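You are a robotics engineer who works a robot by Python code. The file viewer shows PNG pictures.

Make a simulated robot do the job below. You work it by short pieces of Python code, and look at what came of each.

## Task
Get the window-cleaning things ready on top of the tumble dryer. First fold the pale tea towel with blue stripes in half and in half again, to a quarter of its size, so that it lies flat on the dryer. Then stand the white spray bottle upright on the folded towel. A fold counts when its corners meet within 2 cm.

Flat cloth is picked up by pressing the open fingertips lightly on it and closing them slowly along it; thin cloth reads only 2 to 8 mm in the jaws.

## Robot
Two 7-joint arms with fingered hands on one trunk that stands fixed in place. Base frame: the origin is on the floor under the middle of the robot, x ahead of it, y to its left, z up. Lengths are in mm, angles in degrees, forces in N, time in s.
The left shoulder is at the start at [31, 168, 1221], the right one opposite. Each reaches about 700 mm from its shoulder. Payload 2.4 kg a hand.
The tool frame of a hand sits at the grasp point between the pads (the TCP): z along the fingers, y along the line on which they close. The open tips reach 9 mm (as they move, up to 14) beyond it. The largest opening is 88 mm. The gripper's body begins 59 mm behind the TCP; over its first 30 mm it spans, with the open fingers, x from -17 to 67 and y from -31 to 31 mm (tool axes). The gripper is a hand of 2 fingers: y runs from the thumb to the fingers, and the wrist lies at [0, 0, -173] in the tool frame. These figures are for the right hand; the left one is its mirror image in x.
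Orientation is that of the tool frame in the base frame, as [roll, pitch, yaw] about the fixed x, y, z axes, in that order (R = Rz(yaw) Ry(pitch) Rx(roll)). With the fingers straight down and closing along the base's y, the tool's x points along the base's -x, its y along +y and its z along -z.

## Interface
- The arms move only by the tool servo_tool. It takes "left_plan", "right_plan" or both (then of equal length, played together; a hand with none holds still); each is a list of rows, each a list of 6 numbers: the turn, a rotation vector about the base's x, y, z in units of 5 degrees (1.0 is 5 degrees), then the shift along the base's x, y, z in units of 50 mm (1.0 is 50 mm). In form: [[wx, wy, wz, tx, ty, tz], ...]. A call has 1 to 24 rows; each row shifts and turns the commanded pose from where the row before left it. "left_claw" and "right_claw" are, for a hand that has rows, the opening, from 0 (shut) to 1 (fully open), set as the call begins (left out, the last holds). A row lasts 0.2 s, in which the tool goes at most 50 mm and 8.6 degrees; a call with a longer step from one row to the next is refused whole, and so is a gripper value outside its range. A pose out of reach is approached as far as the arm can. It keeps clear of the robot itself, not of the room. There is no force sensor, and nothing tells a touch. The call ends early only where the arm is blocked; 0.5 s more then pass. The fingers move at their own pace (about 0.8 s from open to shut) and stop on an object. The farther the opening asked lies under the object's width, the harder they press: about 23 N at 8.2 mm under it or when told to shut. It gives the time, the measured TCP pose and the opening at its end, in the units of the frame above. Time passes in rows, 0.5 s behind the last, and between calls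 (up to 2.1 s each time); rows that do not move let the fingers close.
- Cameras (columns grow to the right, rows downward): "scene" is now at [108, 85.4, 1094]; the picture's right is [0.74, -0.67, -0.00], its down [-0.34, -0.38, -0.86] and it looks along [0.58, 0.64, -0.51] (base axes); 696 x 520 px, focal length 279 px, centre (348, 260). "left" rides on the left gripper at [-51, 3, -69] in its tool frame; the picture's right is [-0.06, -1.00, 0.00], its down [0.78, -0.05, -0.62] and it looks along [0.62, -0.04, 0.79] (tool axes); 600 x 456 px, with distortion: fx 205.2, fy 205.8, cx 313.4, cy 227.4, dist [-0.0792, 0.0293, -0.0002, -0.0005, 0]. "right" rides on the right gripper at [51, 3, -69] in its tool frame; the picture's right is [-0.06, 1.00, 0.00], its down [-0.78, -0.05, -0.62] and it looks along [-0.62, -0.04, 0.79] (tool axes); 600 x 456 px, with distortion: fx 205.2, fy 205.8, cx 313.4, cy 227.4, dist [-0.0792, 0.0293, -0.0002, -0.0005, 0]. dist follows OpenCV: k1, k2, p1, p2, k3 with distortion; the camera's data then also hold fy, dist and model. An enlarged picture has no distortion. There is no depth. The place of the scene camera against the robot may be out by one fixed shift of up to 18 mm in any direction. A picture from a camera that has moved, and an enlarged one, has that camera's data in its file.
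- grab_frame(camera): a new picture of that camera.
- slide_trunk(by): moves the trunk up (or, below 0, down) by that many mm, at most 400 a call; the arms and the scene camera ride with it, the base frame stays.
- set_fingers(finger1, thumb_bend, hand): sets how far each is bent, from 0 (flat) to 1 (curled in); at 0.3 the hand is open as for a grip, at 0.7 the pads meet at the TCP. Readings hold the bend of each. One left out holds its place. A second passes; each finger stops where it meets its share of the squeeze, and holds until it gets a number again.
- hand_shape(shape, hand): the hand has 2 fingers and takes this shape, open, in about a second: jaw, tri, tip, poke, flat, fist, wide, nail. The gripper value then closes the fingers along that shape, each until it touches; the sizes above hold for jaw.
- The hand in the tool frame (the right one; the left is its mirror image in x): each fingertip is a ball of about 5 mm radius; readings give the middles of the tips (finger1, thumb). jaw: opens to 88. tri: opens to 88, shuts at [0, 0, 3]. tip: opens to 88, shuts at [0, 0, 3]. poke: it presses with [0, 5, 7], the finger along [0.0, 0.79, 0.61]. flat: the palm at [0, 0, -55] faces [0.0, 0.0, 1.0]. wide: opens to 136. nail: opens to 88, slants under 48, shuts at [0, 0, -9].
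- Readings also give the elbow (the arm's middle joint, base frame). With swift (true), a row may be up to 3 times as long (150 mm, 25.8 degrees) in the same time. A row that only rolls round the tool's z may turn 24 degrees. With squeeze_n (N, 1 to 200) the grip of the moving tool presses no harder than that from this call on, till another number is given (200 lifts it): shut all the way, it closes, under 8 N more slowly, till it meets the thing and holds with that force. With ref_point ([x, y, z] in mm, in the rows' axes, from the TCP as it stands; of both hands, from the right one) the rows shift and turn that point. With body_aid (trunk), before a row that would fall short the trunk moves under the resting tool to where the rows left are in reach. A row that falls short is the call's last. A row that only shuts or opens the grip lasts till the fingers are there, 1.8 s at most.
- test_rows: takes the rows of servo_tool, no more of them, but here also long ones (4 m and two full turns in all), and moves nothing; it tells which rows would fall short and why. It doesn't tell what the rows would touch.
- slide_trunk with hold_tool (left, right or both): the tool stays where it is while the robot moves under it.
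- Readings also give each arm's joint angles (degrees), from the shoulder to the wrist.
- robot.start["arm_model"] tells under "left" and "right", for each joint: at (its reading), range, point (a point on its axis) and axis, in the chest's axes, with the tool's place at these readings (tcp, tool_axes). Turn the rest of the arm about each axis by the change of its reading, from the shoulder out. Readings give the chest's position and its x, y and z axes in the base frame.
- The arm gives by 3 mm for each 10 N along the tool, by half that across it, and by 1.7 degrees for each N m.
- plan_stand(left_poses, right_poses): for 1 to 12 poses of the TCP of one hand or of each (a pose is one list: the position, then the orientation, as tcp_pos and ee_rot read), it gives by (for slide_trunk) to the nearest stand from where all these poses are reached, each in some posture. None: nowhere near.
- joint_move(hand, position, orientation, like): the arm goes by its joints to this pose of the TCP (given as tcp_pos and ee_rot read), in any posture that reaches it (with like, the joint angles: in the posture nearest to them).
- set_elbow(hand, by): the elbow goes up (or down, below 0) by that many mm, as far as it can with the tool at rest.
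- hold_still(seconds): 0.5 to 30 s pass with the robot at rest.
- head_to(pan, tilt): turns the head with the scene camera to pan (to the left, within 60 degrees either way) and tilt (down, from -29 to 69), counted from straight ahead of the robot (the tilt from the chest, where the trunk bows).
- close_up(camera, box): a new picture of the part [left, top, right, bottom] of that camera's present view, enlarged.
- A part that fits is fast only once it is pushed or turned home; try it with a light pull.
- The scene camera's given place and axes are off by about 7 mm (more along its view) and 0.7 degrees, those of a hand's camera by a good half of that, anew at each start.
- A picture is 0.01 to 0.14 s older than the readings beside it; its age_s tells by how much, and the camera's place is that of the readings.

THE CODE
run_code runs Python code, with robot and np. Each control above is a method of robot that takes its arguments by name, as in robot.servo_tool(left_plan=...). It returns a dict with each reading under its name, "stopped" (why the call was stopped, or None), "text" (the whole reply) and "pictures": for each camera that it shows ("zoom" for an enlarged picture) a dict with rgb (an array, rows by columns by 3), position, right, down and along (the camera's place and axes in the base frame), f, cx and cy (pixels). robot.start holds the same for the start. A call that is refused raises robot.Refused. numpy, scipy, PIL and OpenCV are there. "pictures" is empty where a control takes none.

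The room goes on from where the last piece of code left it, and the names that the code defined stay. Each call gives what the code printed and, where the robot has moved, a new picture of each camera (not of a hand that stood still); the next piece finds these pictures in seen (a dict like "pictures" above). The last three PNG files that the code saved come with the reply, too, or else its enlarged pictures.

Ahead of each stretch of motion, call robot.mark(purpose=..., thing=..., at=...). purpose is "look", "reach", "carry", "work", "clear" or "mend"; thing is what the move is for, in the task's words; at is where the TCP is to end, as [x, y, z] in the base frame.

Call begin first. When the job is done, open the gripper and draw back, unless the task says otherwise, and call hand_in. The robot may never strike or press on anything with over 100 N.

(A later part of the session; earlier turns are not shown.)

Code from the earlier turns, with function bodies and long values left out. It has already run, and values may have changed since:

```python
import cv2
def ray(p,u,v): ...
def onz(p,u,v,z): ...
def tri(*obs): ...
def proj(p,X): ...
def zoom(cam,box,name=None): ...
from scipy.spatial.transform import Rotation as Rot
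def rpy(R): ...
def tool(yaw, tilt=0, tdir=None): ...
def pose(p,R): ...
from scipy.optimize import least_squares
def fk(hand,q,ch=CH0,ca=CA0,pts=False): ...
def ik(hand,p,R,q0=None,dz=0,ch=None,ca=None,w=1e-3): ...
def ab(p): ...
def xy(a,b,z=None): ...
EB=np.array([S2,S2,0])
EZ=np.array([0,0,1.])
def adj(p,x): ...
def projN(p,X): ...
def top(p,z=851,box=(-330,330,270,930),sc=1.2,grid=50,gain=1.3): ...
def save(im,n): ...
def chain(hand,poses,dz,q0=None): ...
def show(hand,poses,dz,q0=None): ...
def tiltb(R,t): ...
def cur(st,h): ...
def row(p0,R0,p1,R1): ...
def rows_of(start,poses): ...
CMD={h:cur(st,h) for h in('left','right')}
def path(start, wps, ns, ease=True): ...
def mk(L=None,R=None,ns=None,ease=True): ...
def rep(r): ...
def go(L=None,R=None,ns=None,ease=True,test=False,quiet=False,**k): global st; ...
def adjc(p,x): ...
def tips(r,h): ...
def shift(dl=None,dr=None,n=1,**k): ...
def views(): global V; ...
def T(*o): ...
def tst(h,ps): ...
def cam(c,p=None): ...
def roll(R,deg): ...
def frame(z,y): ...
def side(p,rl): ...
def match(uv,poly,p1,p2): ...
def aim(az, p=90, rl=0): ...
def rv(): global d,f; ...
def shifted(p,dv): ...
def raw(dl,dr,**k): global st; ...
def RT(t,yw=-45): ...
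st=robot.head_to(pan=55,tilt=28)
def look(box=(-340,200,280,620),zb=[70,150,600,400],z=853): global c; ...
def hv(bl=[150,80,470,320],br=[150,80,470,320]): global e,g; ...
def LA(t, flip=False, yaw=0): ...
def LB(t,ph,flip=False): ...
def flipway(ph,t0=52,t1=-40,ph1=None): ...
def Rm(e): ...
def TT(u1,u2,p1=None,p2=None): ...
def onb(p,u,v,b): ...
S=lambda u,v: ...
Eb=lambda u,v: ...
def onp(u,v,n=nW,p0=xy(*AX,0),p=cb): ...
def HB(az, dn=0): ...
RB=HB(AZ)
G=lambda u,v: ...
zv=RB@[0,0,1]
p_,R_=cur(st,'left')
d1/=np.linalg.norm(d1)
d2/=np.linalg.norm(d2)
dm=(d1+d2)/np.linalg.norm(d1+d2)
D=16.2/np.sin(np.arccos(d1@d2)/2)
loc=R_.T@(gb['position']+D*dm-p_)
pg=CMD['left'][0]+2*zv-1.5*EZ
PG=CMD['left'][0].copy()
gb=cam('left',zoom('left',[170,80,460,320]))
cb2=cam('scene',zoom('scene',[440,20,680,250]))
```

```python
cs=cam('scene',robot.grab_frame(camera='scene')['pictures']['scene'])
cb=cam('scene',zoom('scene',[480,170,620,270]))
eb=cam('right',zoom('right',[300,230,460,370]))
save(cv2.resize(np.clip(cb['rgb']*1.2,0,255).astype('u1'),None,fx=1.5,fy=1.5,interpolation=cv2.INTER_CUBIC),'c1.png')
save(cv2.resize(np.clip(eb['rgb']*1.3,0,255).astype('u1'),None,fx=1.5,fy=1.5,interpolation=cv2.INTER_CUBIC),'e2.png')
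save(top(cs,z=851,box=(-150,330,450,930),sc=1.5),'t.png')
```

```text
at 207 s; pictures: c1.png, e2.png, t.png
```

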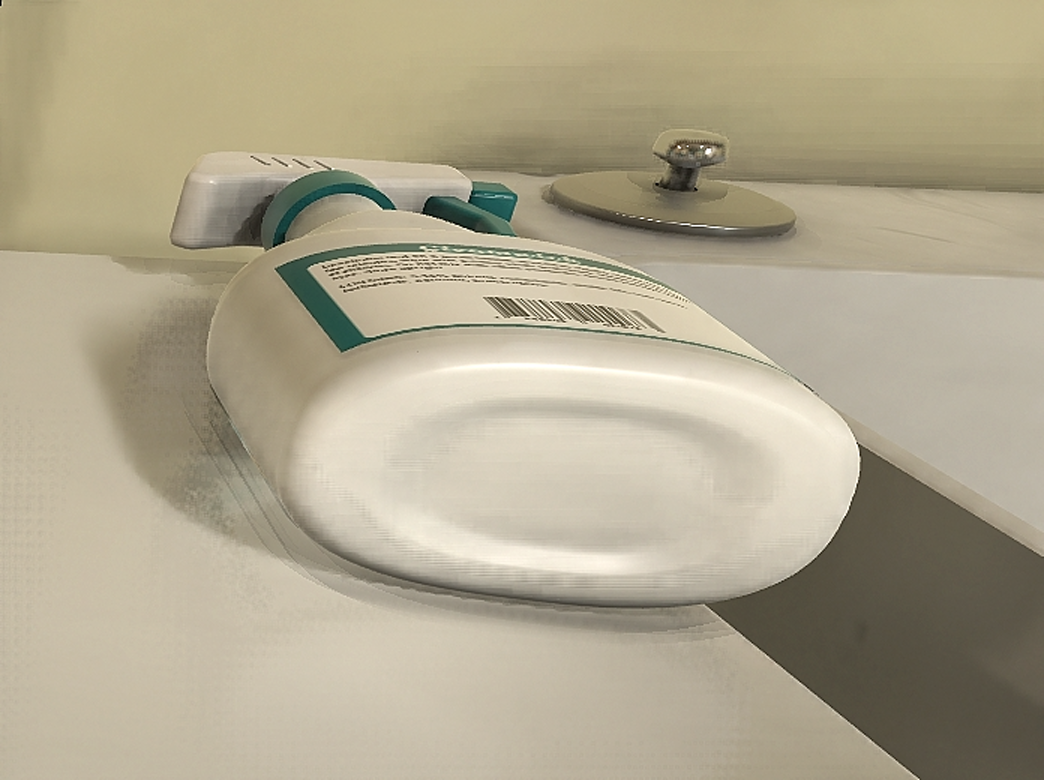

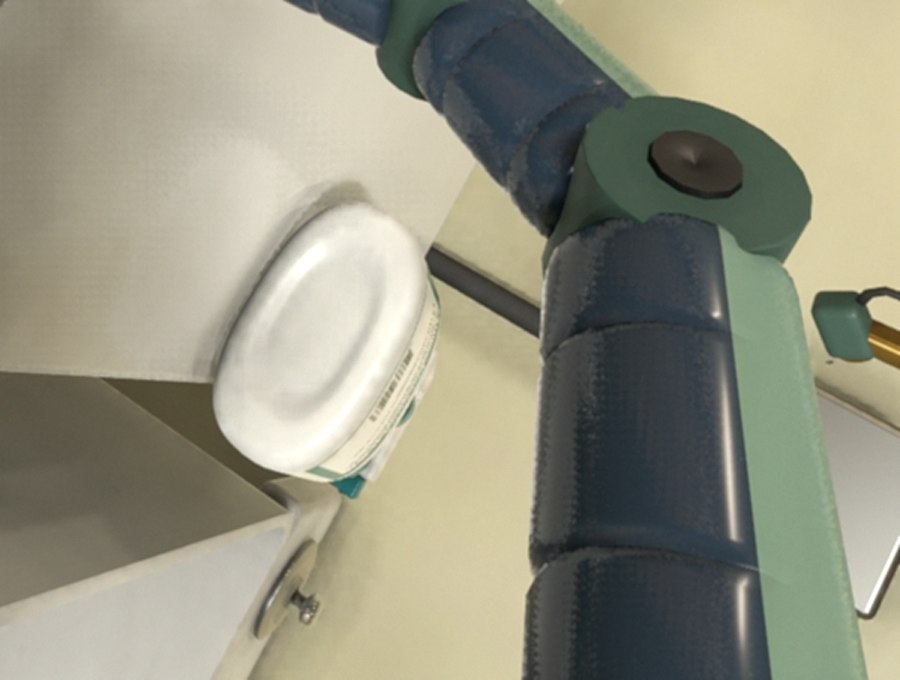

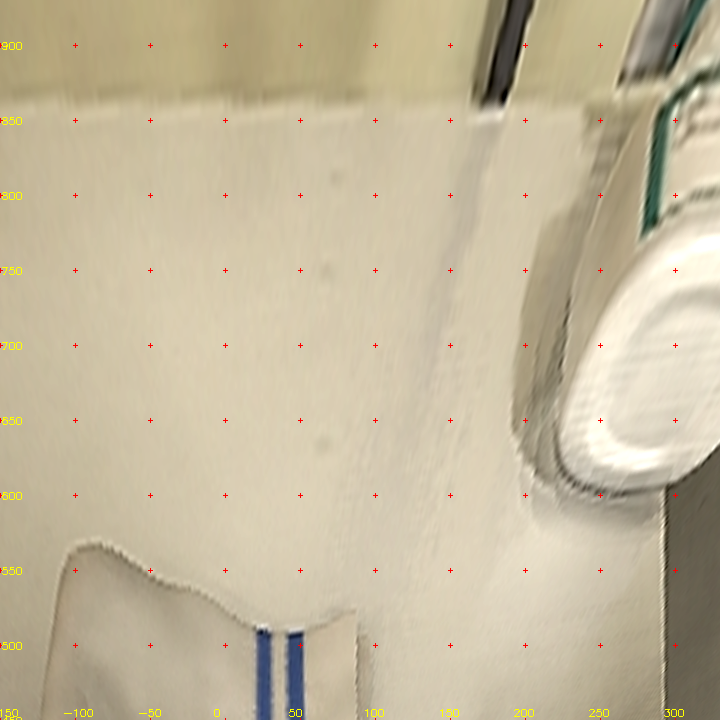

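```python
S=lambda u,v:(cb,u/1.5,v/1.5)
Eb=lambda u,v:(eb,u/1.5,v/1.5)
print('base centre',T(S(575,487),Eb(318,335)))
print('barcode',T(S(572,313),Eb(393,385)))
print('BR',T(S(812,390),Eb(308,471)))
print('BL',T(S(343,351),Eb(429,278)))
print('nozzle',T(S(508,186),Eb(358,496)))
# bottle frame from the upright measurement: u along the label, n backwards, h up
an=np.radians(-13.9);U=np.array([np.cos(an),np.sin(an),0]);N=np.array([-np.sin(an),np.cos(an),0]);O=np.array([226.9,689.1,850.])
def bl(X): d=np.array(X)-O;return np.array([d@U,d@N,d[2]])
M=dict(BL=bl((178.6,682.7,868.4)),BR=bl((265.2,658.7,868.3)),TL=bl((176.5,681.5,937.5)),bar=bl((220.4,663.5,882.4)),col=bl((226.9,689.1,1056.7)),tip=bl((197.1,708.6,1076.1)),trig=bl((264.8,677.1,1049.1)))
for k_,v_ in M.items(): print(k_,v_.round(1))
obs=[('BL',cb,343,351),('BR',cb,812,390),('TL',cb,276,266),('bar',cb,572,313),('bar',eb,393,385),('BR',eb,308,471),('col',cb,331,235),('base',cb,575,487),('base',eb,318,335)]
M['base']=np.array([0,0,3.]);M['tip']=np.array([-34,0,226.])
def fB(x):
    Rb=Rot.from_rotvec(x[3:]).as_matrix();r=[]
    for nme,p,u,v in obs:
        X=xy(*(x[:3]+Rb@M[nme]));o,d=ray(p,u/1.5,v/1.5);d=d/np.linalg.norm(d);r+=list(np.cross(X-o,d))
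    return np.array(r)
r=least_squares(fB,np.r_[245,600,875,-np.pi/2,0,0]);RBo=Rot.from_rotvec(r.x[3:]).as_matrix();PB=r.x[:3]
print(PB,RBo.round(3),np.linalg.norm(r.fun.reshape(-1,3),axis=1).round(1))
for h in (0,50,100,150,190,230,268): print(h,(PB+RBo@[0,0,h]).round())
```

```text
base centre (array([255. , 597.3, 882.4]), [3.6, 3.6])
barcode (array([257.6, 626.4, 910.2]), [2.2, 2.2])
BR (array([299.9, 610. , 901.2]), [2.5, 2.5])
BL (array([214.5, 626.2, 901. ]), [4.3, 4.3])
nozzle (array([341.5, 839.3, 885.8]), [2.6, 2.6])
BL [-45.3 -17.8  18.4]
BR [ 44.5 -20.3  18.3]
TL [-47.1 -19.5  87.5]
bar [ -0.2 -26.4  32.4]
col [  0.    0.  206.7]
tip [-33.6  11.8 226.1]
trig [ 39.7  -2.5 199.1]
[254.1 594.6 882.6] [[ 1.   0.   0.1]
 [-0.1 -0.   1. ]
 [ 0.  -1.  -0. ]] [1.  3.9 2.2 0.4 4.1 1.5 0.4 3.7 3.6]
0 [254. 595. 883.]
50 [260. 644. 881.]
100 [266. 694. 880.]
150 [272. 744. 878.]
190 [277. 783. 877.]
230 [282. 823. 875.]
268 [286. 861. 874.]
at 207 s; pictures: none, as the robot has not moved
```

```python
def plane(p,u1,u2):
    o,d1=ray(p,u1[0]/1.5,u1[1]/1.5);_,d2=ray(p,u2[0]/1.5,u2[1]/1.5);n=np.cross(d1,d2);return n/np.linalg.norm(n),o
def line2(A,B,bs):
    for b_ in bs:
        Mx=np.array([A[0],B[0],EB]);print('  ',ab(np.linalg.solve(Mx,[A[0]@A[1],B[0]@B[1],b_])))
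print('sink rim');line2(plane(cb,(860,443),(1044,556)),plane(eb,(0,609),(285,511)),(550,650,850))
print('dryer edge');line2(plane(cb,(708,604),(918,778)),plane(eb,(0,372),(210,382)),(500,600))
nB=xy(0.12,0.99,0);p0=xy(254,598,880)
for nm,p,pts in (('scene',cb,[(278,470),(290,420),(330,385),(400,366),(560,345),(700,365),(800,395),(859,460),(835,540),(760,590),(640,605),(500,595),(380,568),(310,525)]),('right',eb,[(350,203),(400,222),(426,275),(410,350),(360,430),(305,473),(245,456),(215,405),(222,345),(260,275),(305,222)])):
    print(nm,[tuple(onp(u,v,nB,p0,p)[[0,2]].round()) for u,v in pts])
```

```text
sink rim
   [397.2 550.  843.7]
   [393.4 650.  845.6]
   [385.7 850.  849.4]
dryer edge
   [305.7 500.  841.6]
   [304.1 600.  843.3]
scene [(np.float64(199.0), np.float64(876.0)), (np.float64(198.0), np.float64(887.0)), (np.float64(203.0), np.float64(896.0)), (np.float64(215.0), np.float64(902.0)), (np.float64(243.0), np.float64(909.0)), (np.float64(268.0), np.float64(907.0)), (np.float64(287.0), np.float64(903.0)), (np.float64(302.0), np.float64(890.0)), (np.float64(304.0), np.float64(872.0)), (np.float64(295.0), np.float64(860.0)), (np.float64(275.0), np.float64(853.0)), (np.float64(249.0), np.float64(852.0)), (np.float64(224.0), np.float64(855.0)), (np.float64(208.0), np.float64(864.0))]
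right [(np.float64(207.0), np.float64(870.0)), (np.float64(203.0), np.float64(890.0)), (np.float64(216.0), np.float64(908.0)), (np.float64(242.0), np.float64(916.0)), (np.float64(275.0), np.float64(915.0)), (np.float64(298.0), np.float64(907.0)), (np.float64(306.0), np.float64(886.0)), (np.float64(299.0), np.float64(867.0)), (np.float64(280.0), np.float64(857.0)), (np.float64(249.0), np.float64(855.0)), (np.float64(222.0), np.float64(859.0))]
at 207 s; pictures: none, as the robot has not moved
```

```python
gl=cam('left',robot.grab_frame(camera='left')['pictures']['left'])
p_,R_=cur(st,'left')
def tl(u,v,x=-7.5):
    o,d=ray(gl,u,v);o=R_.T@(o-p_);d=R_.T@d;return (o+d*(x-o[0])/d[0]).round(1)
for nm,pts in dict(closed=[(233,241),(274,205),(340,214),(393,247)],w19=[(207,243),(247,206),(372,217),(422,252)],w37=[(192,247),(228,207),(390,219),(438,258)],w46=[(181,250),(216,208),(396,221),(442,260)]).items():
    print(nm,[tl(*q) for q in pts])
print('base',tl(215,358,-5),tl(402,358,-5),tl(305,359,-10),tl(305,359,0))
print(st['left_bend'],st['left_shape'],st['trunk travel left (down, up)'])
print(st['text'])
```

```text
closed [array([ -7.5,  27.5, -26.4]), array([-7.5, 17.9, -4.7]), array([-7.5, -7.7, -8.6]), array([ -7.5, -23.3, -25.8])]
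w19 [array([ -7.5,  35. , -27.8]), array([-7.5, 28.1, -6.4]), array([ -7.5, -20.1,  -9.4]), array([ -7.5, -32.5, -27.6])]
w37 [array([ -7.5,  38.8, -29.9]), array([-7.5, 35. , -7.7]), array([ -7.5, -27.1, -10.1]), array([ -7.5, -36.8, -30. ])]
w46 [array([ -7.5,  41.4, -31.3]), array([-7.5, 39.3, -8.8]), array([ -7.5, -29.1, -11.2]), array([ -7.5, -37.8, -30.8])]
base [ -5.   22.3 -58.2] [ -5.  -16.4 -57.5] [-10.    4.4 -59.5] [  0.    4.1 -56.2]
[0.7, 0.7] jaw [-390.0, 460.0]
clock: 206.4
left_tcp_pos: [635.6, 329.0, 1079.5]
left_ee_rot: [-75.4, -89.8, -107.9]
left_gripper_width: 0.0
left_shape: jaw
left_bend: [0.7, 0.7]
left_fingertips: [[1.1, 4.0, 3.1], [-0.4, -3.8, 4.5]]
left_joint angles: [87.0, 54.1, -96.7, 68.3, -48.4, -17.1, 50.4]
left_elbow: [216.8, 369.1, 1136.2]
right_tcp_pos: [354.2, 55.5, 931.8]
right_ee_rot: [132.0, 0.1, -169.9]
right_gripper_width: 18.9
right_shape: jaw
right_bend: [0.62, 0.62]
right_fingertips: [[0.2, 14.7, 3.1], [0.0, -15.0, 3.3]]
right_joint angles: [87.2, 32.5, -105.6, 103.2, 117.2, -33.8, -51.5]
right_elbow: [276.6, -291.6, 1126.9]
left joints allow a turn about the tool's z of: [250.0, -360.0]
trunk travel left (down, up): [-390.0, 460.0]
chest position: [21.2, 0.8, 1163.7]
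chest axes: [[0.9975, -0.0001, -0.0706], [0.0, 1.0, -0.0009], [0.0706, 0.0009, 0.9975]]
head pan, tilt: [55.0, 28.0]
at 207 s; pictures: none, as the robot has not moved
```

```python
RD=HB(83,40);zD=RD@[0,0,1];PD=xy(254,624,880)
way=[(PD-62*zD+8*EZ,RD),(PD,RD),(xy(220,500,880),HB(87,55)),(xy(188,369,880),HB(90,68)),(xy(188,345,940),HB(90,68)),(xy(188,520,930),HB(90,85)),(xy(188,531,863),HB(90,85)),(xy(188,500,960),HB(90,55)),(xy(175,490,1060),HB(75,12)),(xy(20,440,1080),HB(20,8)),(xy(20,440,1045),HB(20,8))]
ps=path(CMD['left'],way,[4,1,2,2,1,2,1,2,3,4,1],False);print(tst('left',ps))
show('left',ps,-58,np.array(st['left_joint angles']))
robot.mark(purpose='mend',thing='white spray bottle',at=list(way[0][0]))
go(L=[way[0]],R=[(xy(305,215,960),CMD['right'][1])],ns=[11],left_claw=1)
st=robot.hand_shape(shape='wide',hand='left');rep(st)
gb=cam('left',zoom('left',[100,20,500,340]));cb=cam('scene',zoom('scene',[460,150,660,300]))
save(cv2.resize(np.clip(gb['rgb']*1.2,0,255).astype('u1'),None,fx=1.5,fy=1.5,interpolation=cv2.INTER_CUBIC),'g2.png')
save(cv2.resize(np.clip(cb['rgb']*1.2,0,255).astype('u1'),None,fx=1.5,fy=1.5,interpolation=cv2.INTER_CUBIC),'c1.png')
```

```text
left hand would fall short: row 20, 21, 22 (row 20: joint 4 at its end (1 is at the shoulder); short by 17.0 mm and 4.0 degrees; another posture of the arm reaches the last pose; with body_aid the robot looks for a place from which the rows are in reach)
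l [ 233.  624. 1047.] err 0.0 d 424 elb [ -96.  412. 1162.] q [  96.   50. -113.   84.   -5.  -39.   23.]
l [ 242.  592. 1010.] err 0.0 d 415 elb [ -66.  410. 1163.] q [  96.   44. -115.   87.   13.  -54.   18.]
l [247. 579. 970.] err 0.0 d 432 elb [ -31.  404. 1153.] q [  93.   36. -114.   81.   27.  -62.   15.]
l [248. 577. 928.] err 0.0 d 465 elb [   5.  391. 1132.] q [  88.   28. -111.   67.   41.  -65.   10.]
l [254. 624. 880.] err 0.0 d 515 elb [  49.  357. 1087.] q [  78.   16. -109.   33.   45.  -48.   -3.]
l [241. 578. 880.] err 0.0 d 484 elb [  14.  383. 1108.] q [  82.   26. -108.   57.   47.  -60.    5.]
l [220. 500. 880.] err 0.0 d 430 elb [ -16.  397. 1121.] q [  85.   33. -108.   82.   49.  -73.   16.]
l [200. 427. 880.] err 0.0 d 381 elb [ -29.  401. 1123.] q [  85.   36. -107.   99.   53.  -81.   26.]
l [188. 369. 880.] err 0.0 d 350 elb [ -30.  400. 1119.] q [  84.   36. -105.  108.   57.  -85.   34.]
l [188. 345. 940.] err 0.0 d 323 elb [ -26.  403. 1148.] q [  90.   36. -101.  116.   65.  -93.   37.]
l [188. 428. 938.] err 0.0 d 381 elb [ -59.  409. 1147.] q [ 89.  43. -97.  99.  73. -84.  13.]
l [188. 520. 930.] err 0.0 d 466 elb [ -40.  405. 1137.] q [ 86.  39. -93.  66.  83. -81. -17.]
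l [188. 531. 863.] err 0.0 d 488 elb [ -21.  395. 1104.] q [ 79.  34. -94.  54.  82. -72. -22.]
l [189. 517. 901.] err 0.0 d 438 elb [ -49.  405. 1124.] q [ 84.  40. -97.  78.  65. -75.  -1.]
l [188. 500. 960.] err 0.0 d 390 elb [ -59.  409. 1148.] q [ 90.  43. -99.  96.  52. -86.  13.]
l [ 184.  496. 1002.] err 0.0 d 352 elb [ -73.  411. 1160.] q [  94.   46. -101.  107.   39.  -91.   17.]
l [ 180.  494. 1039.] err 0.0 d 323 elb [ -83.  412. 1169.] q [  97.   48. -105.  116.   25.  -95.   18.]
l [ 175.  490. 1060.] err 0.0 d 301 elb [ -94.  412. 1169.] q [  97.   50. -111.  122.    9.  -98.   19.]
l [ 147.  479. 1068.] err 0.0 d 256 elb [-166.  403. 1169.] q [ 100.   65. -114.  133.   -0.  -83.   14.]
l [  94.  462. 1075.] err 0.0 d 218 elb [-267.  352. 1155.] q [ 100.   89. -114.  143.   -8.  -56.    6.]
l [  43.  447. 1079.] err 0.0 d 219 elb [-334.  273. 1149.] q [  96.  111. -109.  143.  -11.  -21.    1.]
l [  20.  440. 1080.] err 0.0 d 252 elb [-347.  244. 1144.] q [  98.  118. -108.  135.  -12.    7.   -1.]
l [  20.  440. 1045.] err 0.0 d 262 elb [-344.  242. 1117.] q [ 109.  119. -124.  132.  -13.    8.   -7.]
left ab [247.5 575.2 927.9] d [-0.7 -1.7  0. ] drot [-0.2  0.2 -0.5] w 87.8 tips [[-0.4, 49.1, 4.2], [0.3, -49.5, 2.7]] elb [   6.  395. 1152.] q [  95.   29. -120.   72.   45.  -64.   16.]
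right ab [304.6 213.2 960.2] d [-0.4 -1.8  0.2] drot [ 0.1 -0.1  0.1] w 18.9 tips [[0.2, 14.7, 3.1], [0.0, -15.0, 3.3]] elb [ 413. -107. 1132.] q [ 87.  54. -98. 106. 127. -50. -68.]
t 210.0 stopped None chest [21.2, 0.4, 1161.2]
left ab [247.5 575.2 928. ] d [-0.7 -1.7  0.1] drot [-0.2  0.2 -0.5] w 134.9 tips [[-0.5, 71.5, -12.3], [-1.4, -73.2, -13.3]] elb [   6.  395. 1152.] q [  95.   29. -120.   72.   45.  -64.   16.]
right ab [304.6 213.1 960.2] d [-0.4 -1.9  0.2] drot [ 0.1 -0.1  0.1] w 18.9 tips [[0.2, 14.7, 3.1], [0.0, -15.0, 3.3]] elb [ 413. -107. 1132.] q [ 87.  54. -98. 106. 127. -50. -68.]
t 210.9 stopped None chest [21.2, 0.4, 1161.2]
at 211 s; pictures: scene, right, left, g2.png, c1.png
```

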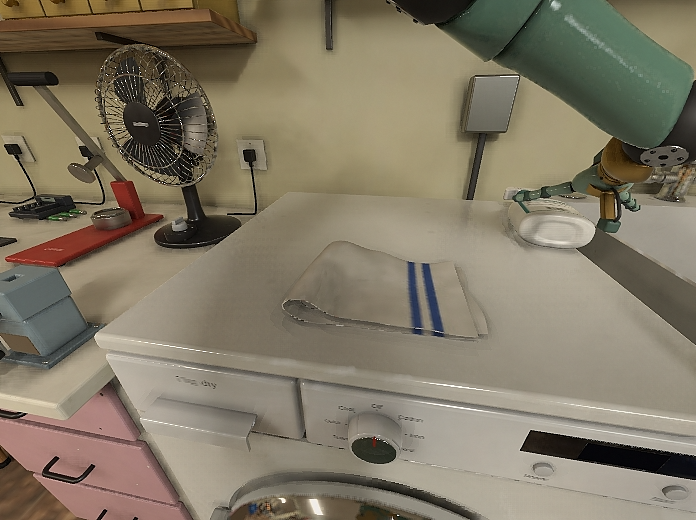

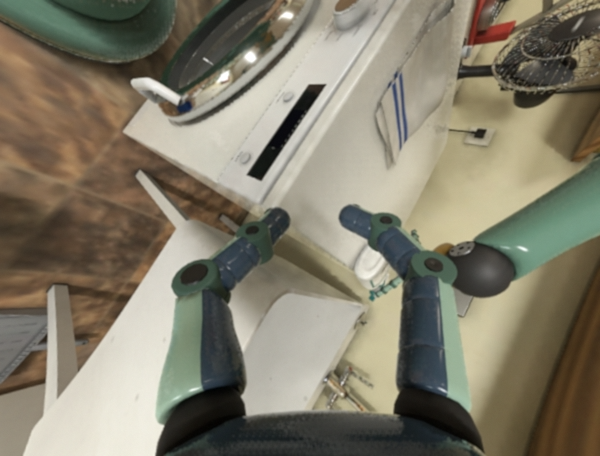

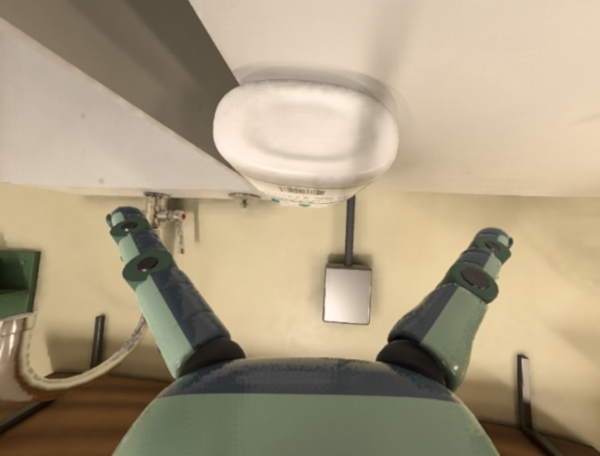

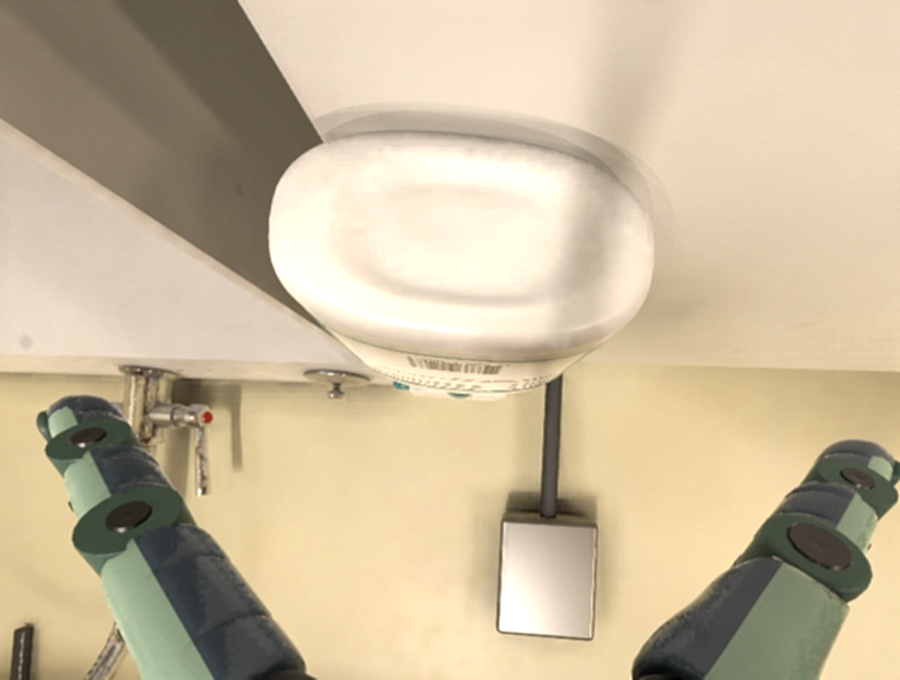

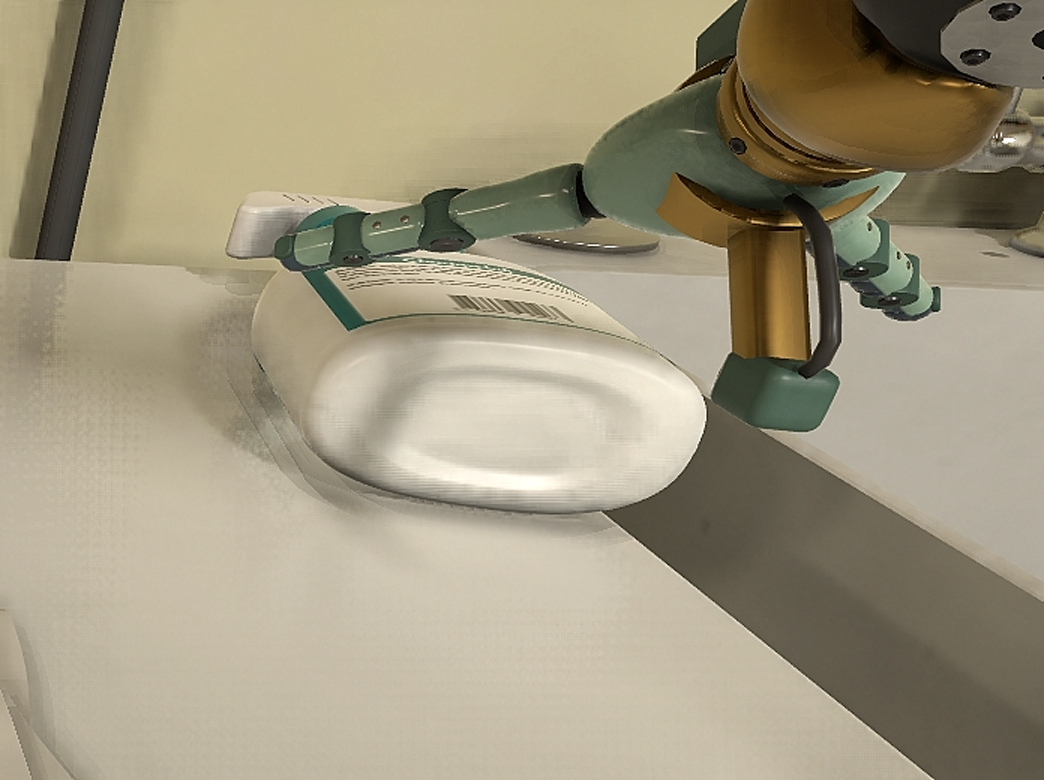

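```python
G=lambda u,v:(gb,u/1.5,v/1.5)
print('base centre',T(S(503,424),G(462,243)))
print('barcode',T(S(510,307),G(454,364)))
print('collar top',T(S(338,206),G(459,398)))
nB=xy(0.12,0.99,0);p0=xy(254,604,880)
print([tuple(onp(u,v,nB,p0,gb)[[0,1,2]].round()) for u,v in [(269,235),(290,168),(360,137),(450,132),(560,150),(630,192),(653,250),(630,315),(560,355),(455,360),(340,338),(290,295)]])
print('sink',[ab(onz(gb,u/1.5,v/1.5,z)) for z in (850,860) for u,v in [(0,122),(300,315)]],[ab(onz(cb,u/1.5,v/1.5,z)) for z in (850,860) for u,v in [(760,430),(1044,600)]])
```

```text
base centre (array([257.2, 602.6, 876.2]), [0.6, 0.6])
barcode (array([262.8, 632.6, 904.5]), [0.5, 0.5])
collar top (array([287.3, 830.8, 888.8]), [0.9, 0.9])
[(np.float64(312.0), np.float64(597.0), np.float64(876.0)), (np.float64(307.0), np.float64(598.0), np.float64(856.0)), (np.float64(288.0), np.float64(600.0), np.float64(846.0)), (np.float64(262.0), np.float64(603.0), np.float64(843.0)), (np.float64(230.0), np.float64(607.0), np.float64(846.0)), (np.float64(209.0), np.float64(609.0), np.float64(857.0)), (np.float64(202.0), np.float64(610.0), np.float64(874.0)), (np.float64(208.0), np.float64(610.0), np.float64(893.0)), (np.float64(228.0), np.float64(607.0), np.float64(906.0)), (np.float64(258.0), np.float64(604.0), np.float64(909.0)), (np.float64(291.0), np.float64(600.0), np.float64(905.0)), (np.float64(305.0), np.float64(598.0), np.float64(893.0))]
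sink [array([385.1, 586.3, 850. ]), array([383.2, 744.4, 850. ]), array([368.2, 574.7, 860. ]), array([366.5, 714.3, 860. ])] [array([384., 683., 850.]), array([385.6, 559.8, 850. ]), array([364.8, 655.9, 860. ]), array([366.3, 538.8, 860. ])]
at 211 s; pictures: none, as the robot has not moved
```

```python
PD=xy(259,627,877)
robot.mark(purpose='mend',thing='white spray bottle',at=list(PD))
go(L=[(PD,RD)],ns=[6])
go(L=[(PD,RD)],ns=[1],left_claw=0.55,squeeze_n=15)
gb=cam('left',zoom('left',[60,0,560,380]));cb=cam('scene',zoom('scene',[460,150,660,300]))
save(np.hstack([np.clip(cb['rgb']*1.2,0,255).astype('u1')[:453],np.clip(gb['rgb']*1.2,0,255).astype('u1')]),'h.png')
```

```text
left ab [258.7 625.6 877.1] d [-0.3 -1.4  0.1] drot [-0.2  0.2 -0.4] w 136.0 tips [[-0.2, 73.4, -14.1], [-1.4, -73.2, -13.3]] elb [  44.  371. 1099.] q [  83.   18. -118.   40.   49.  -48.    4.]
right ab [304.7 212.6 960.4] d [-0.3 -2.4  0.4] drot [ 0.1 -0.1  0.1] w 18.9 tips [[0.2, 14.7, 3.1], [0.0, -15.0, 3.3]] elb [ 413. -107. 1132.] q [ 87.  54. -98. 106. 127. -50. -68.]
t 212.4 stopped None chest [20.8, 0.0, 1161.2]
left ab [258.2 623.2 877.3] d [-0.8 -3.8  0.3] drot [-0.2  0.2 -0.4] w 132.7 tips [[-0.2, 69.8, -10.1], [0.1, -69.2, -10.9]] elb [  49.  371. 1101.] q [  83.   18. -118.   40.   49.  -48.    3.]
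right ab [305.3 214.3 961.4] d [ 0.3 -0.7  1.4] drot [ 0.1 -0.1  0.1] w 18.9 tips [[0.2, 14.7, 3.1], [0.0, -15.0, 3.3]] elb [ 416. -105. 1132.] q [ 87.  54. -98. 106. 127. -50. -68.]
t 213.1 stopped None chest [20.9, 0.1, 1162.5]
at 213 s; pictures: scene, left, h.png
```

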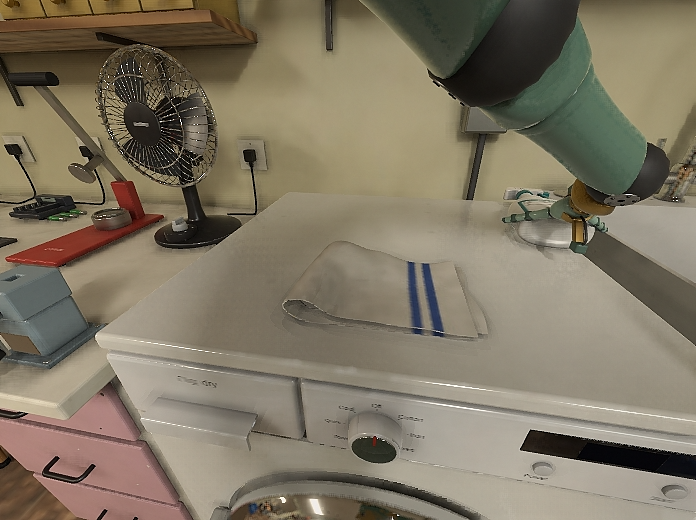

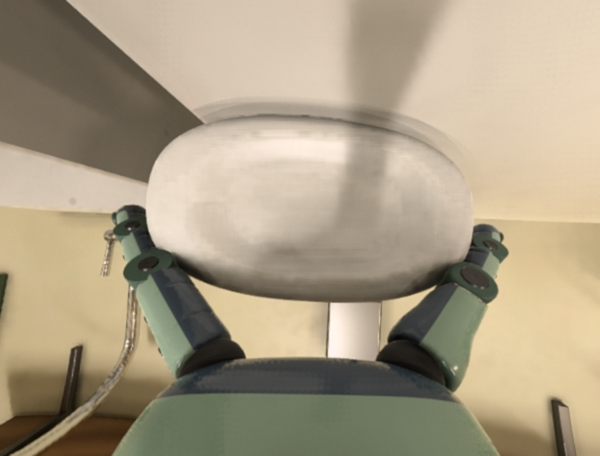

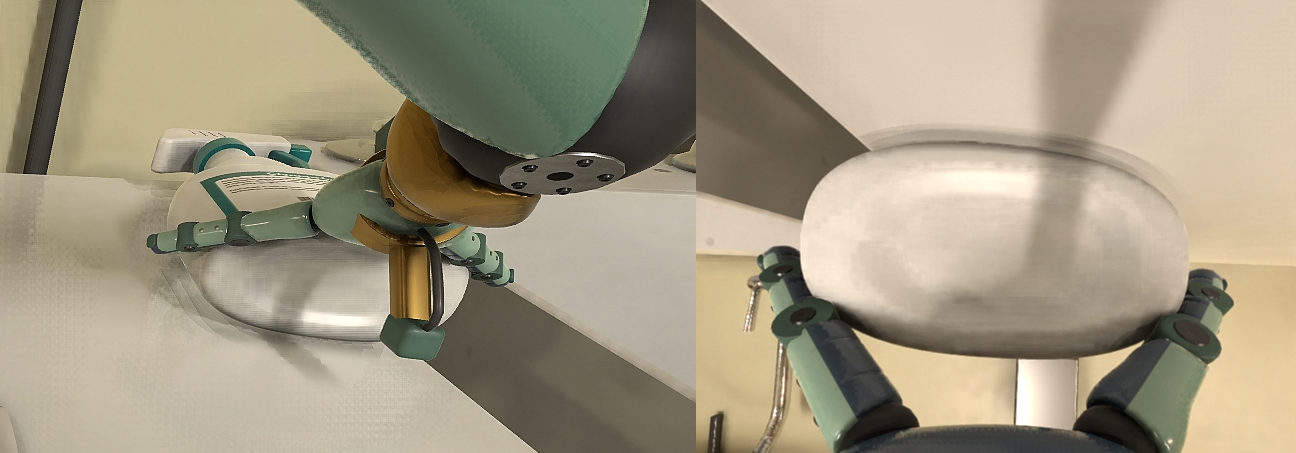

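```python
st=robot.hold_still(seconds=0.5);rep(st);print(st['left_bend'])
gb=cam('left',zoom('left',[60,0,560,380]));cb=cam('scene',zoom('scene',[480,170,630,280]))
save(np.hstack([np.clip(cb['rgb']*1.2,0,255).astype('u1')[:453],np.clip(gb['rgb']*1.2,0,255).astype('u1')]),'h.png')
```

```text
left ab [258.9 622.7 877.8] d [-0.1 -4.3  0.8] drot [-0.2  0.2 -0.4] w 134.7 tips [[-0.2, 69.8, -10.1], [-1.1, -69.8, -10.7]] elb [  49.  371. 1101.] q [  83.   18. -118.   40.   49.  -48.    3.]
right ab [305.2 214.3 961.5] d [ 0.2 -0.7  1.5] drot [ 0.1 -0.1  0.1] w 18.9 tips [[0.2, 14.7, 3.1], [0.0, -15.0, 3.3]] elb [ 416. -105. 1132.] q [ 87.  54. -98. 106. 127. -50. -68.]
t 213.6 stopped None chest [20.5, 0.0, 1162.5]
[0.0, 0.0]
at 214 s; pictures: scene, h.png
```

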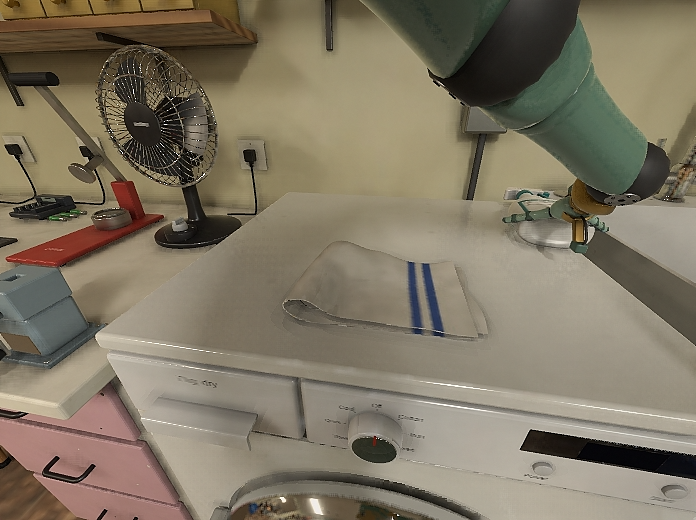

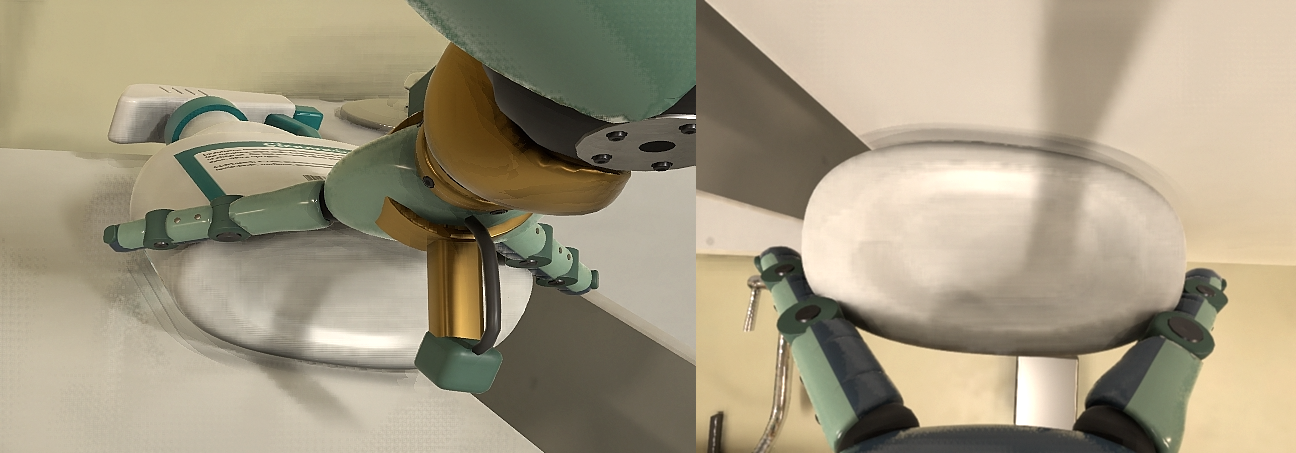

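```python
PD=xy(260,637,895)
robot.mark(purpose='mend',thing='white spray bottle',at=list(PD))
go(L=[(xy(259,628,890),RD),(PD,RD)],ns=[2,2],left_claw=1,quiet=True)
go(L=[(PD,RD)],ns=[4],left_claw=0.5,squeeze_n=15)
gb=cam('left',zoom('left',[60,0,560,380]));cb=cam('scene',zoom('scene',[480,170,630,280]))
save(np.hstack([np.clip(cb['rgb']*1.2,0,255).astype('u1')[:453],np.clip(gb['rgb']*1.2,0,255).astype('u1')]),'h.png')
```

```text
left ab [261.3 633.1 896.6] d [ 1.3 -3.9  1.6] drot [-0.2  0.  -0.6] w 83.4 tips [[0.3, 46.9, 2.8], [-0.1, -51.5, 2.5]] elb [  47.  373. 1104.] q [  85.   18. -116.   38.   51.  -48.   -1.]
right ab [304.8 213.1 960.5] d [-0.2 -1.9  0.5] drot [ 0.1 -0.1  0.1] w 18.9 tips [[0.2, 14.7, 3.1], [0.0, -15.0, 3.3]] elb [ 417. -105. 1136.] q [ 87.  54. -98. 106. 127. -50. -68.]
t 217.5 stopped None chest [21.3, -1.0, 1161.0]
at 218 s; pictures: scene, left, h.png
```

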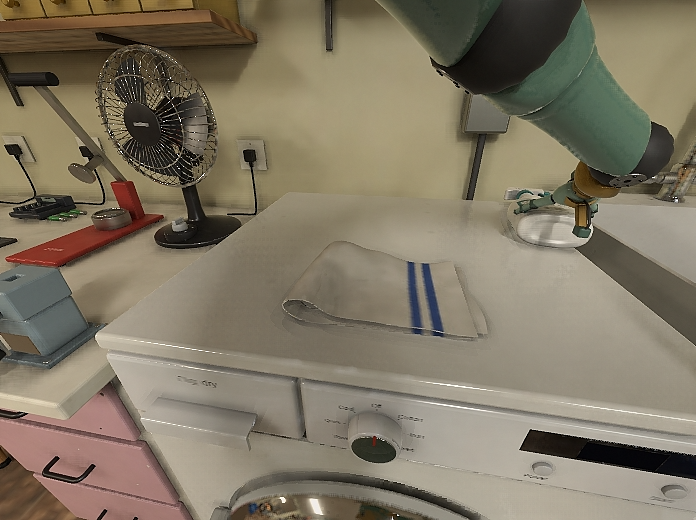

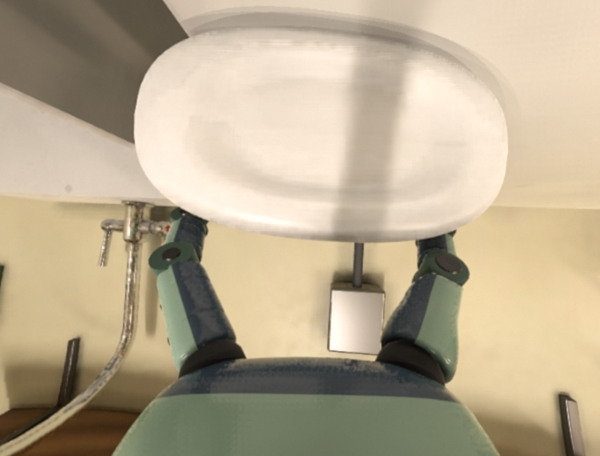

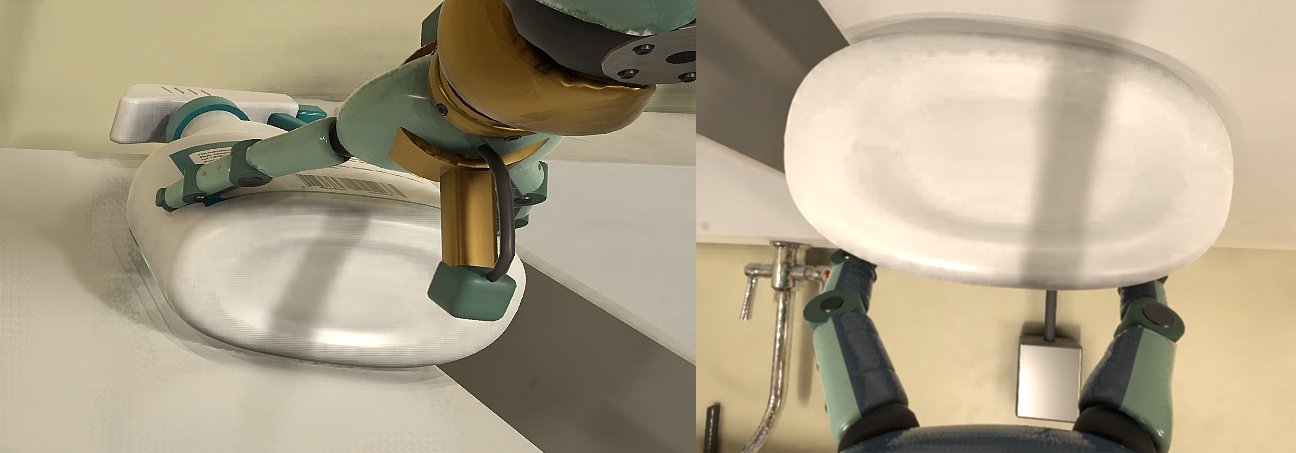

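```python
robot.mark(purpose='mend',thing='white spray bottle',at=list(xy(188,380,895)))
go(L=[(xy(240,567,895),HB(84,43))],ns=[7])
cb=cam('scene',zoom('scene',[450,160,650,310]))
save(np.clip(cb['rgb']*1.2,0,255).astype('u1'),'h.png')
```

```text
left ab [238.4 565.8 898.2] d [-1.6 -1.2  3.2] drot [-0.1 -0.4 -0.2] w 83.3 tips [[-0.1, 46.3, 2.7], [-0.1, -51.5, 2.5]] elb [   6.  398. 1137.] q [  92.   28. -121.   72.   45.  -63.   19.]
right ab [305.6 214.  961.7] d [ 0.6 -1.   1.7] drot [ 0.1 -0.1  0.1] w 18.9 tips [[0.2, 14.7, 3.1], [0.0, -15.0, 3.3]] elb [ 412. -108. 1132.] q [ 87.  53. -98. 106. 127. -50. -68.]
t 219.3 stopped None chest [21.2, -0.5, 1161.3]
at 219 s; pictures: scene, left, h.png
```

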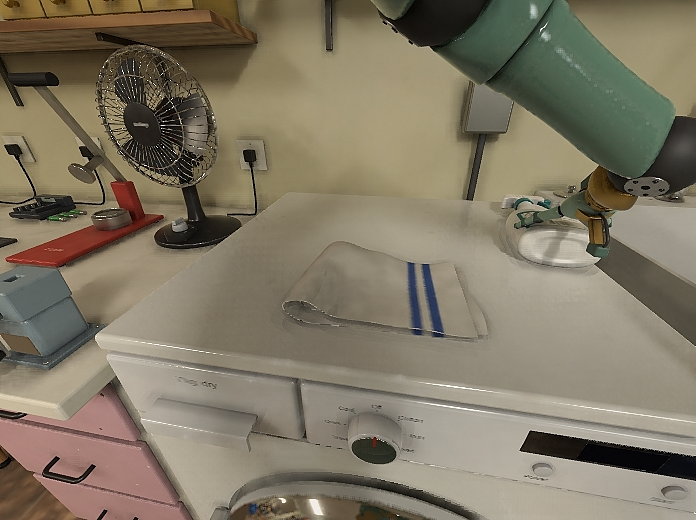

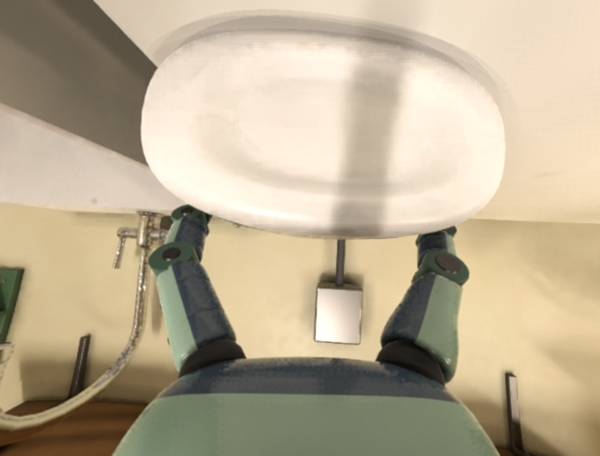

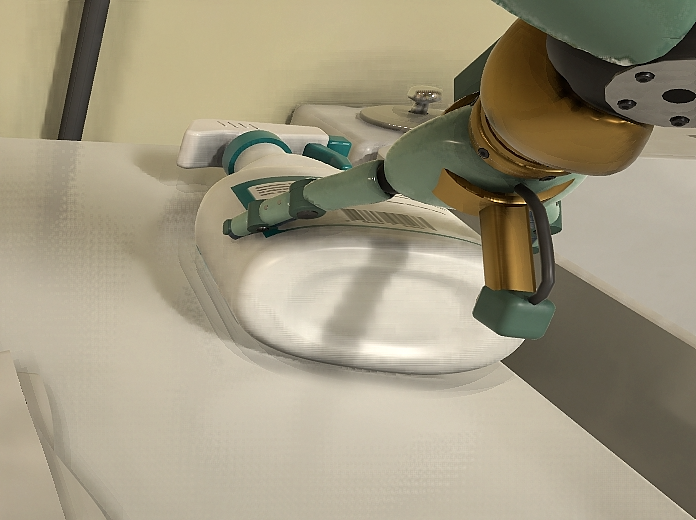

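```python
go(L=[(xy(200,478,894),HB(87,51)),(xy(186,384,894),HB(90,58))],ns=[6,7])
cb=cam('scene',zoom('scene',[420,170,696,380]))
save(np.clip(cb['rgb']*1.2,0,255).astype('u1'),'h.png')
```

```text
left ab [185.  380.4 897. ] d [-1.  -3.6  3. ] drot [ 0.  -0.3 -0. ] w 82.0 tips [[0.2, 44.3, 3.0], [0.0, -54.3, 0.5]] elb [ -12.  403. 1154.] q [  94.   33. -117.  114.   54.  -87.   44.]
right ab [305.8 214.  961.6] d [ 0.8 -1.   1.6] drot [ 0.1 -0.1  0.1] w 18.9 tips [[0.2, 14.7, 3.1], [0.0, -15.0, 3.3]] elb [ 413. -105. 1135.] q [ 86.  53. -98. 105. 127. -50. -68.]
t 222.2 stopped None chest [21.4, -0.4, 1164.1]
at 222 s; pictures: scene, left, h.png
```

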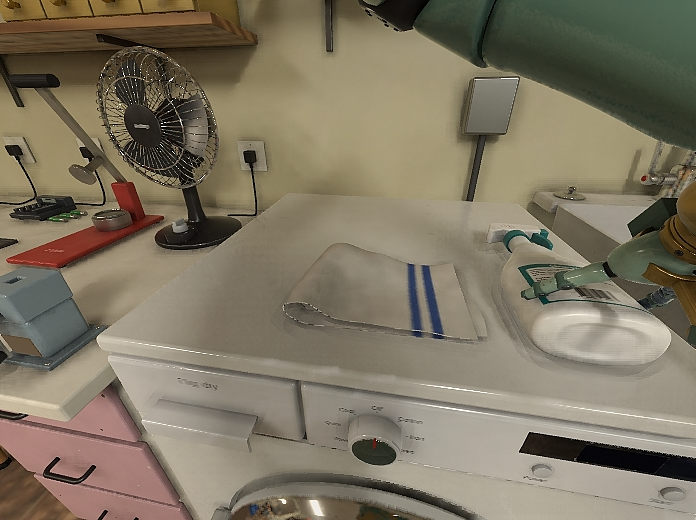

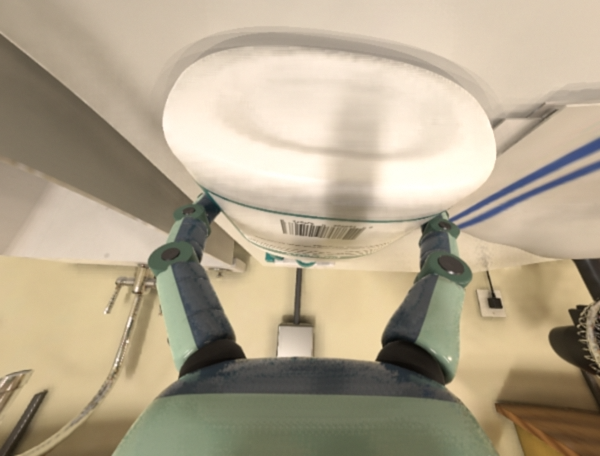

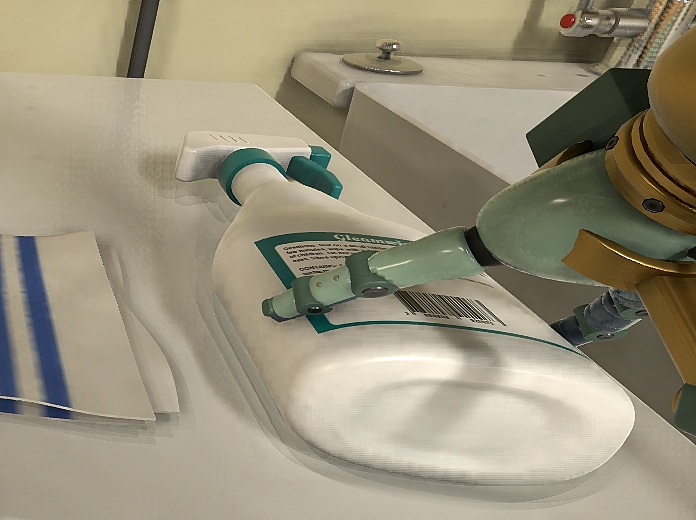

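```python
RN=HB(90,85)
robot.mark(purpose='mend',thing='white spray bottle',at=list(xy(186,528,925)))
go(L=[(xy(186,384,897),HB(90,58)),(xy(186,400,945),HB(90,64))],ns=[2,3],left_claw=0.85,quiet=True)
go(L=[(xy(186,528,925),RN)],ns=[7],left_claw=0.38)
gb=cam('left',zoom('left',[130,30,490,310]));cb=cam('scene',zoom('scene',[450,170,610,290]))
save(cv2.resize(np.clip(gb['rgb']*1.2,0,255).astype('u1'),None,fx=1.5,fy=1.5,interpolation=cv2.INTER_CUBIC),'g2.png')
save(cv2.resize(np.clip(cb['rgb']*1.2,0,255).astype('u1'),None,fx=1.5,fy=1.5,interpolation=cv2.INTER_CUBIC),'c1.png');print(st['left_bend'])
```

```text
left ab [185.2 525.2 924. ] d [-0.8 -2.8 -1. ] drot [-0.3  0.1 -0.2] w 50.0 tips [[0.4, 30.2, 3.6], [0.7, -31.4, 3.3]] elb [ -44.  412. 1154.] q [  95.   40. -106.   70.   91.  -74.  -16.]
right ab [305.5 214.3 961.6] d [ 0.5 -0.7  1.6] drot [ 0.1 -0.1  0.1] w 18.9 tips [[0.2, 14.7, 3.1], [0.0, -15.0, 3.3]] elb [ 417. -107. 1134.] q [  88.   53. -100.  106.  128.  -50.  -68.]
t 226.9 stopped None chest [21.5, -0.2, 1161.7]
[0.47, 0.47]
at 227 s; pictures: scene, left, g2.png, c1.png
```

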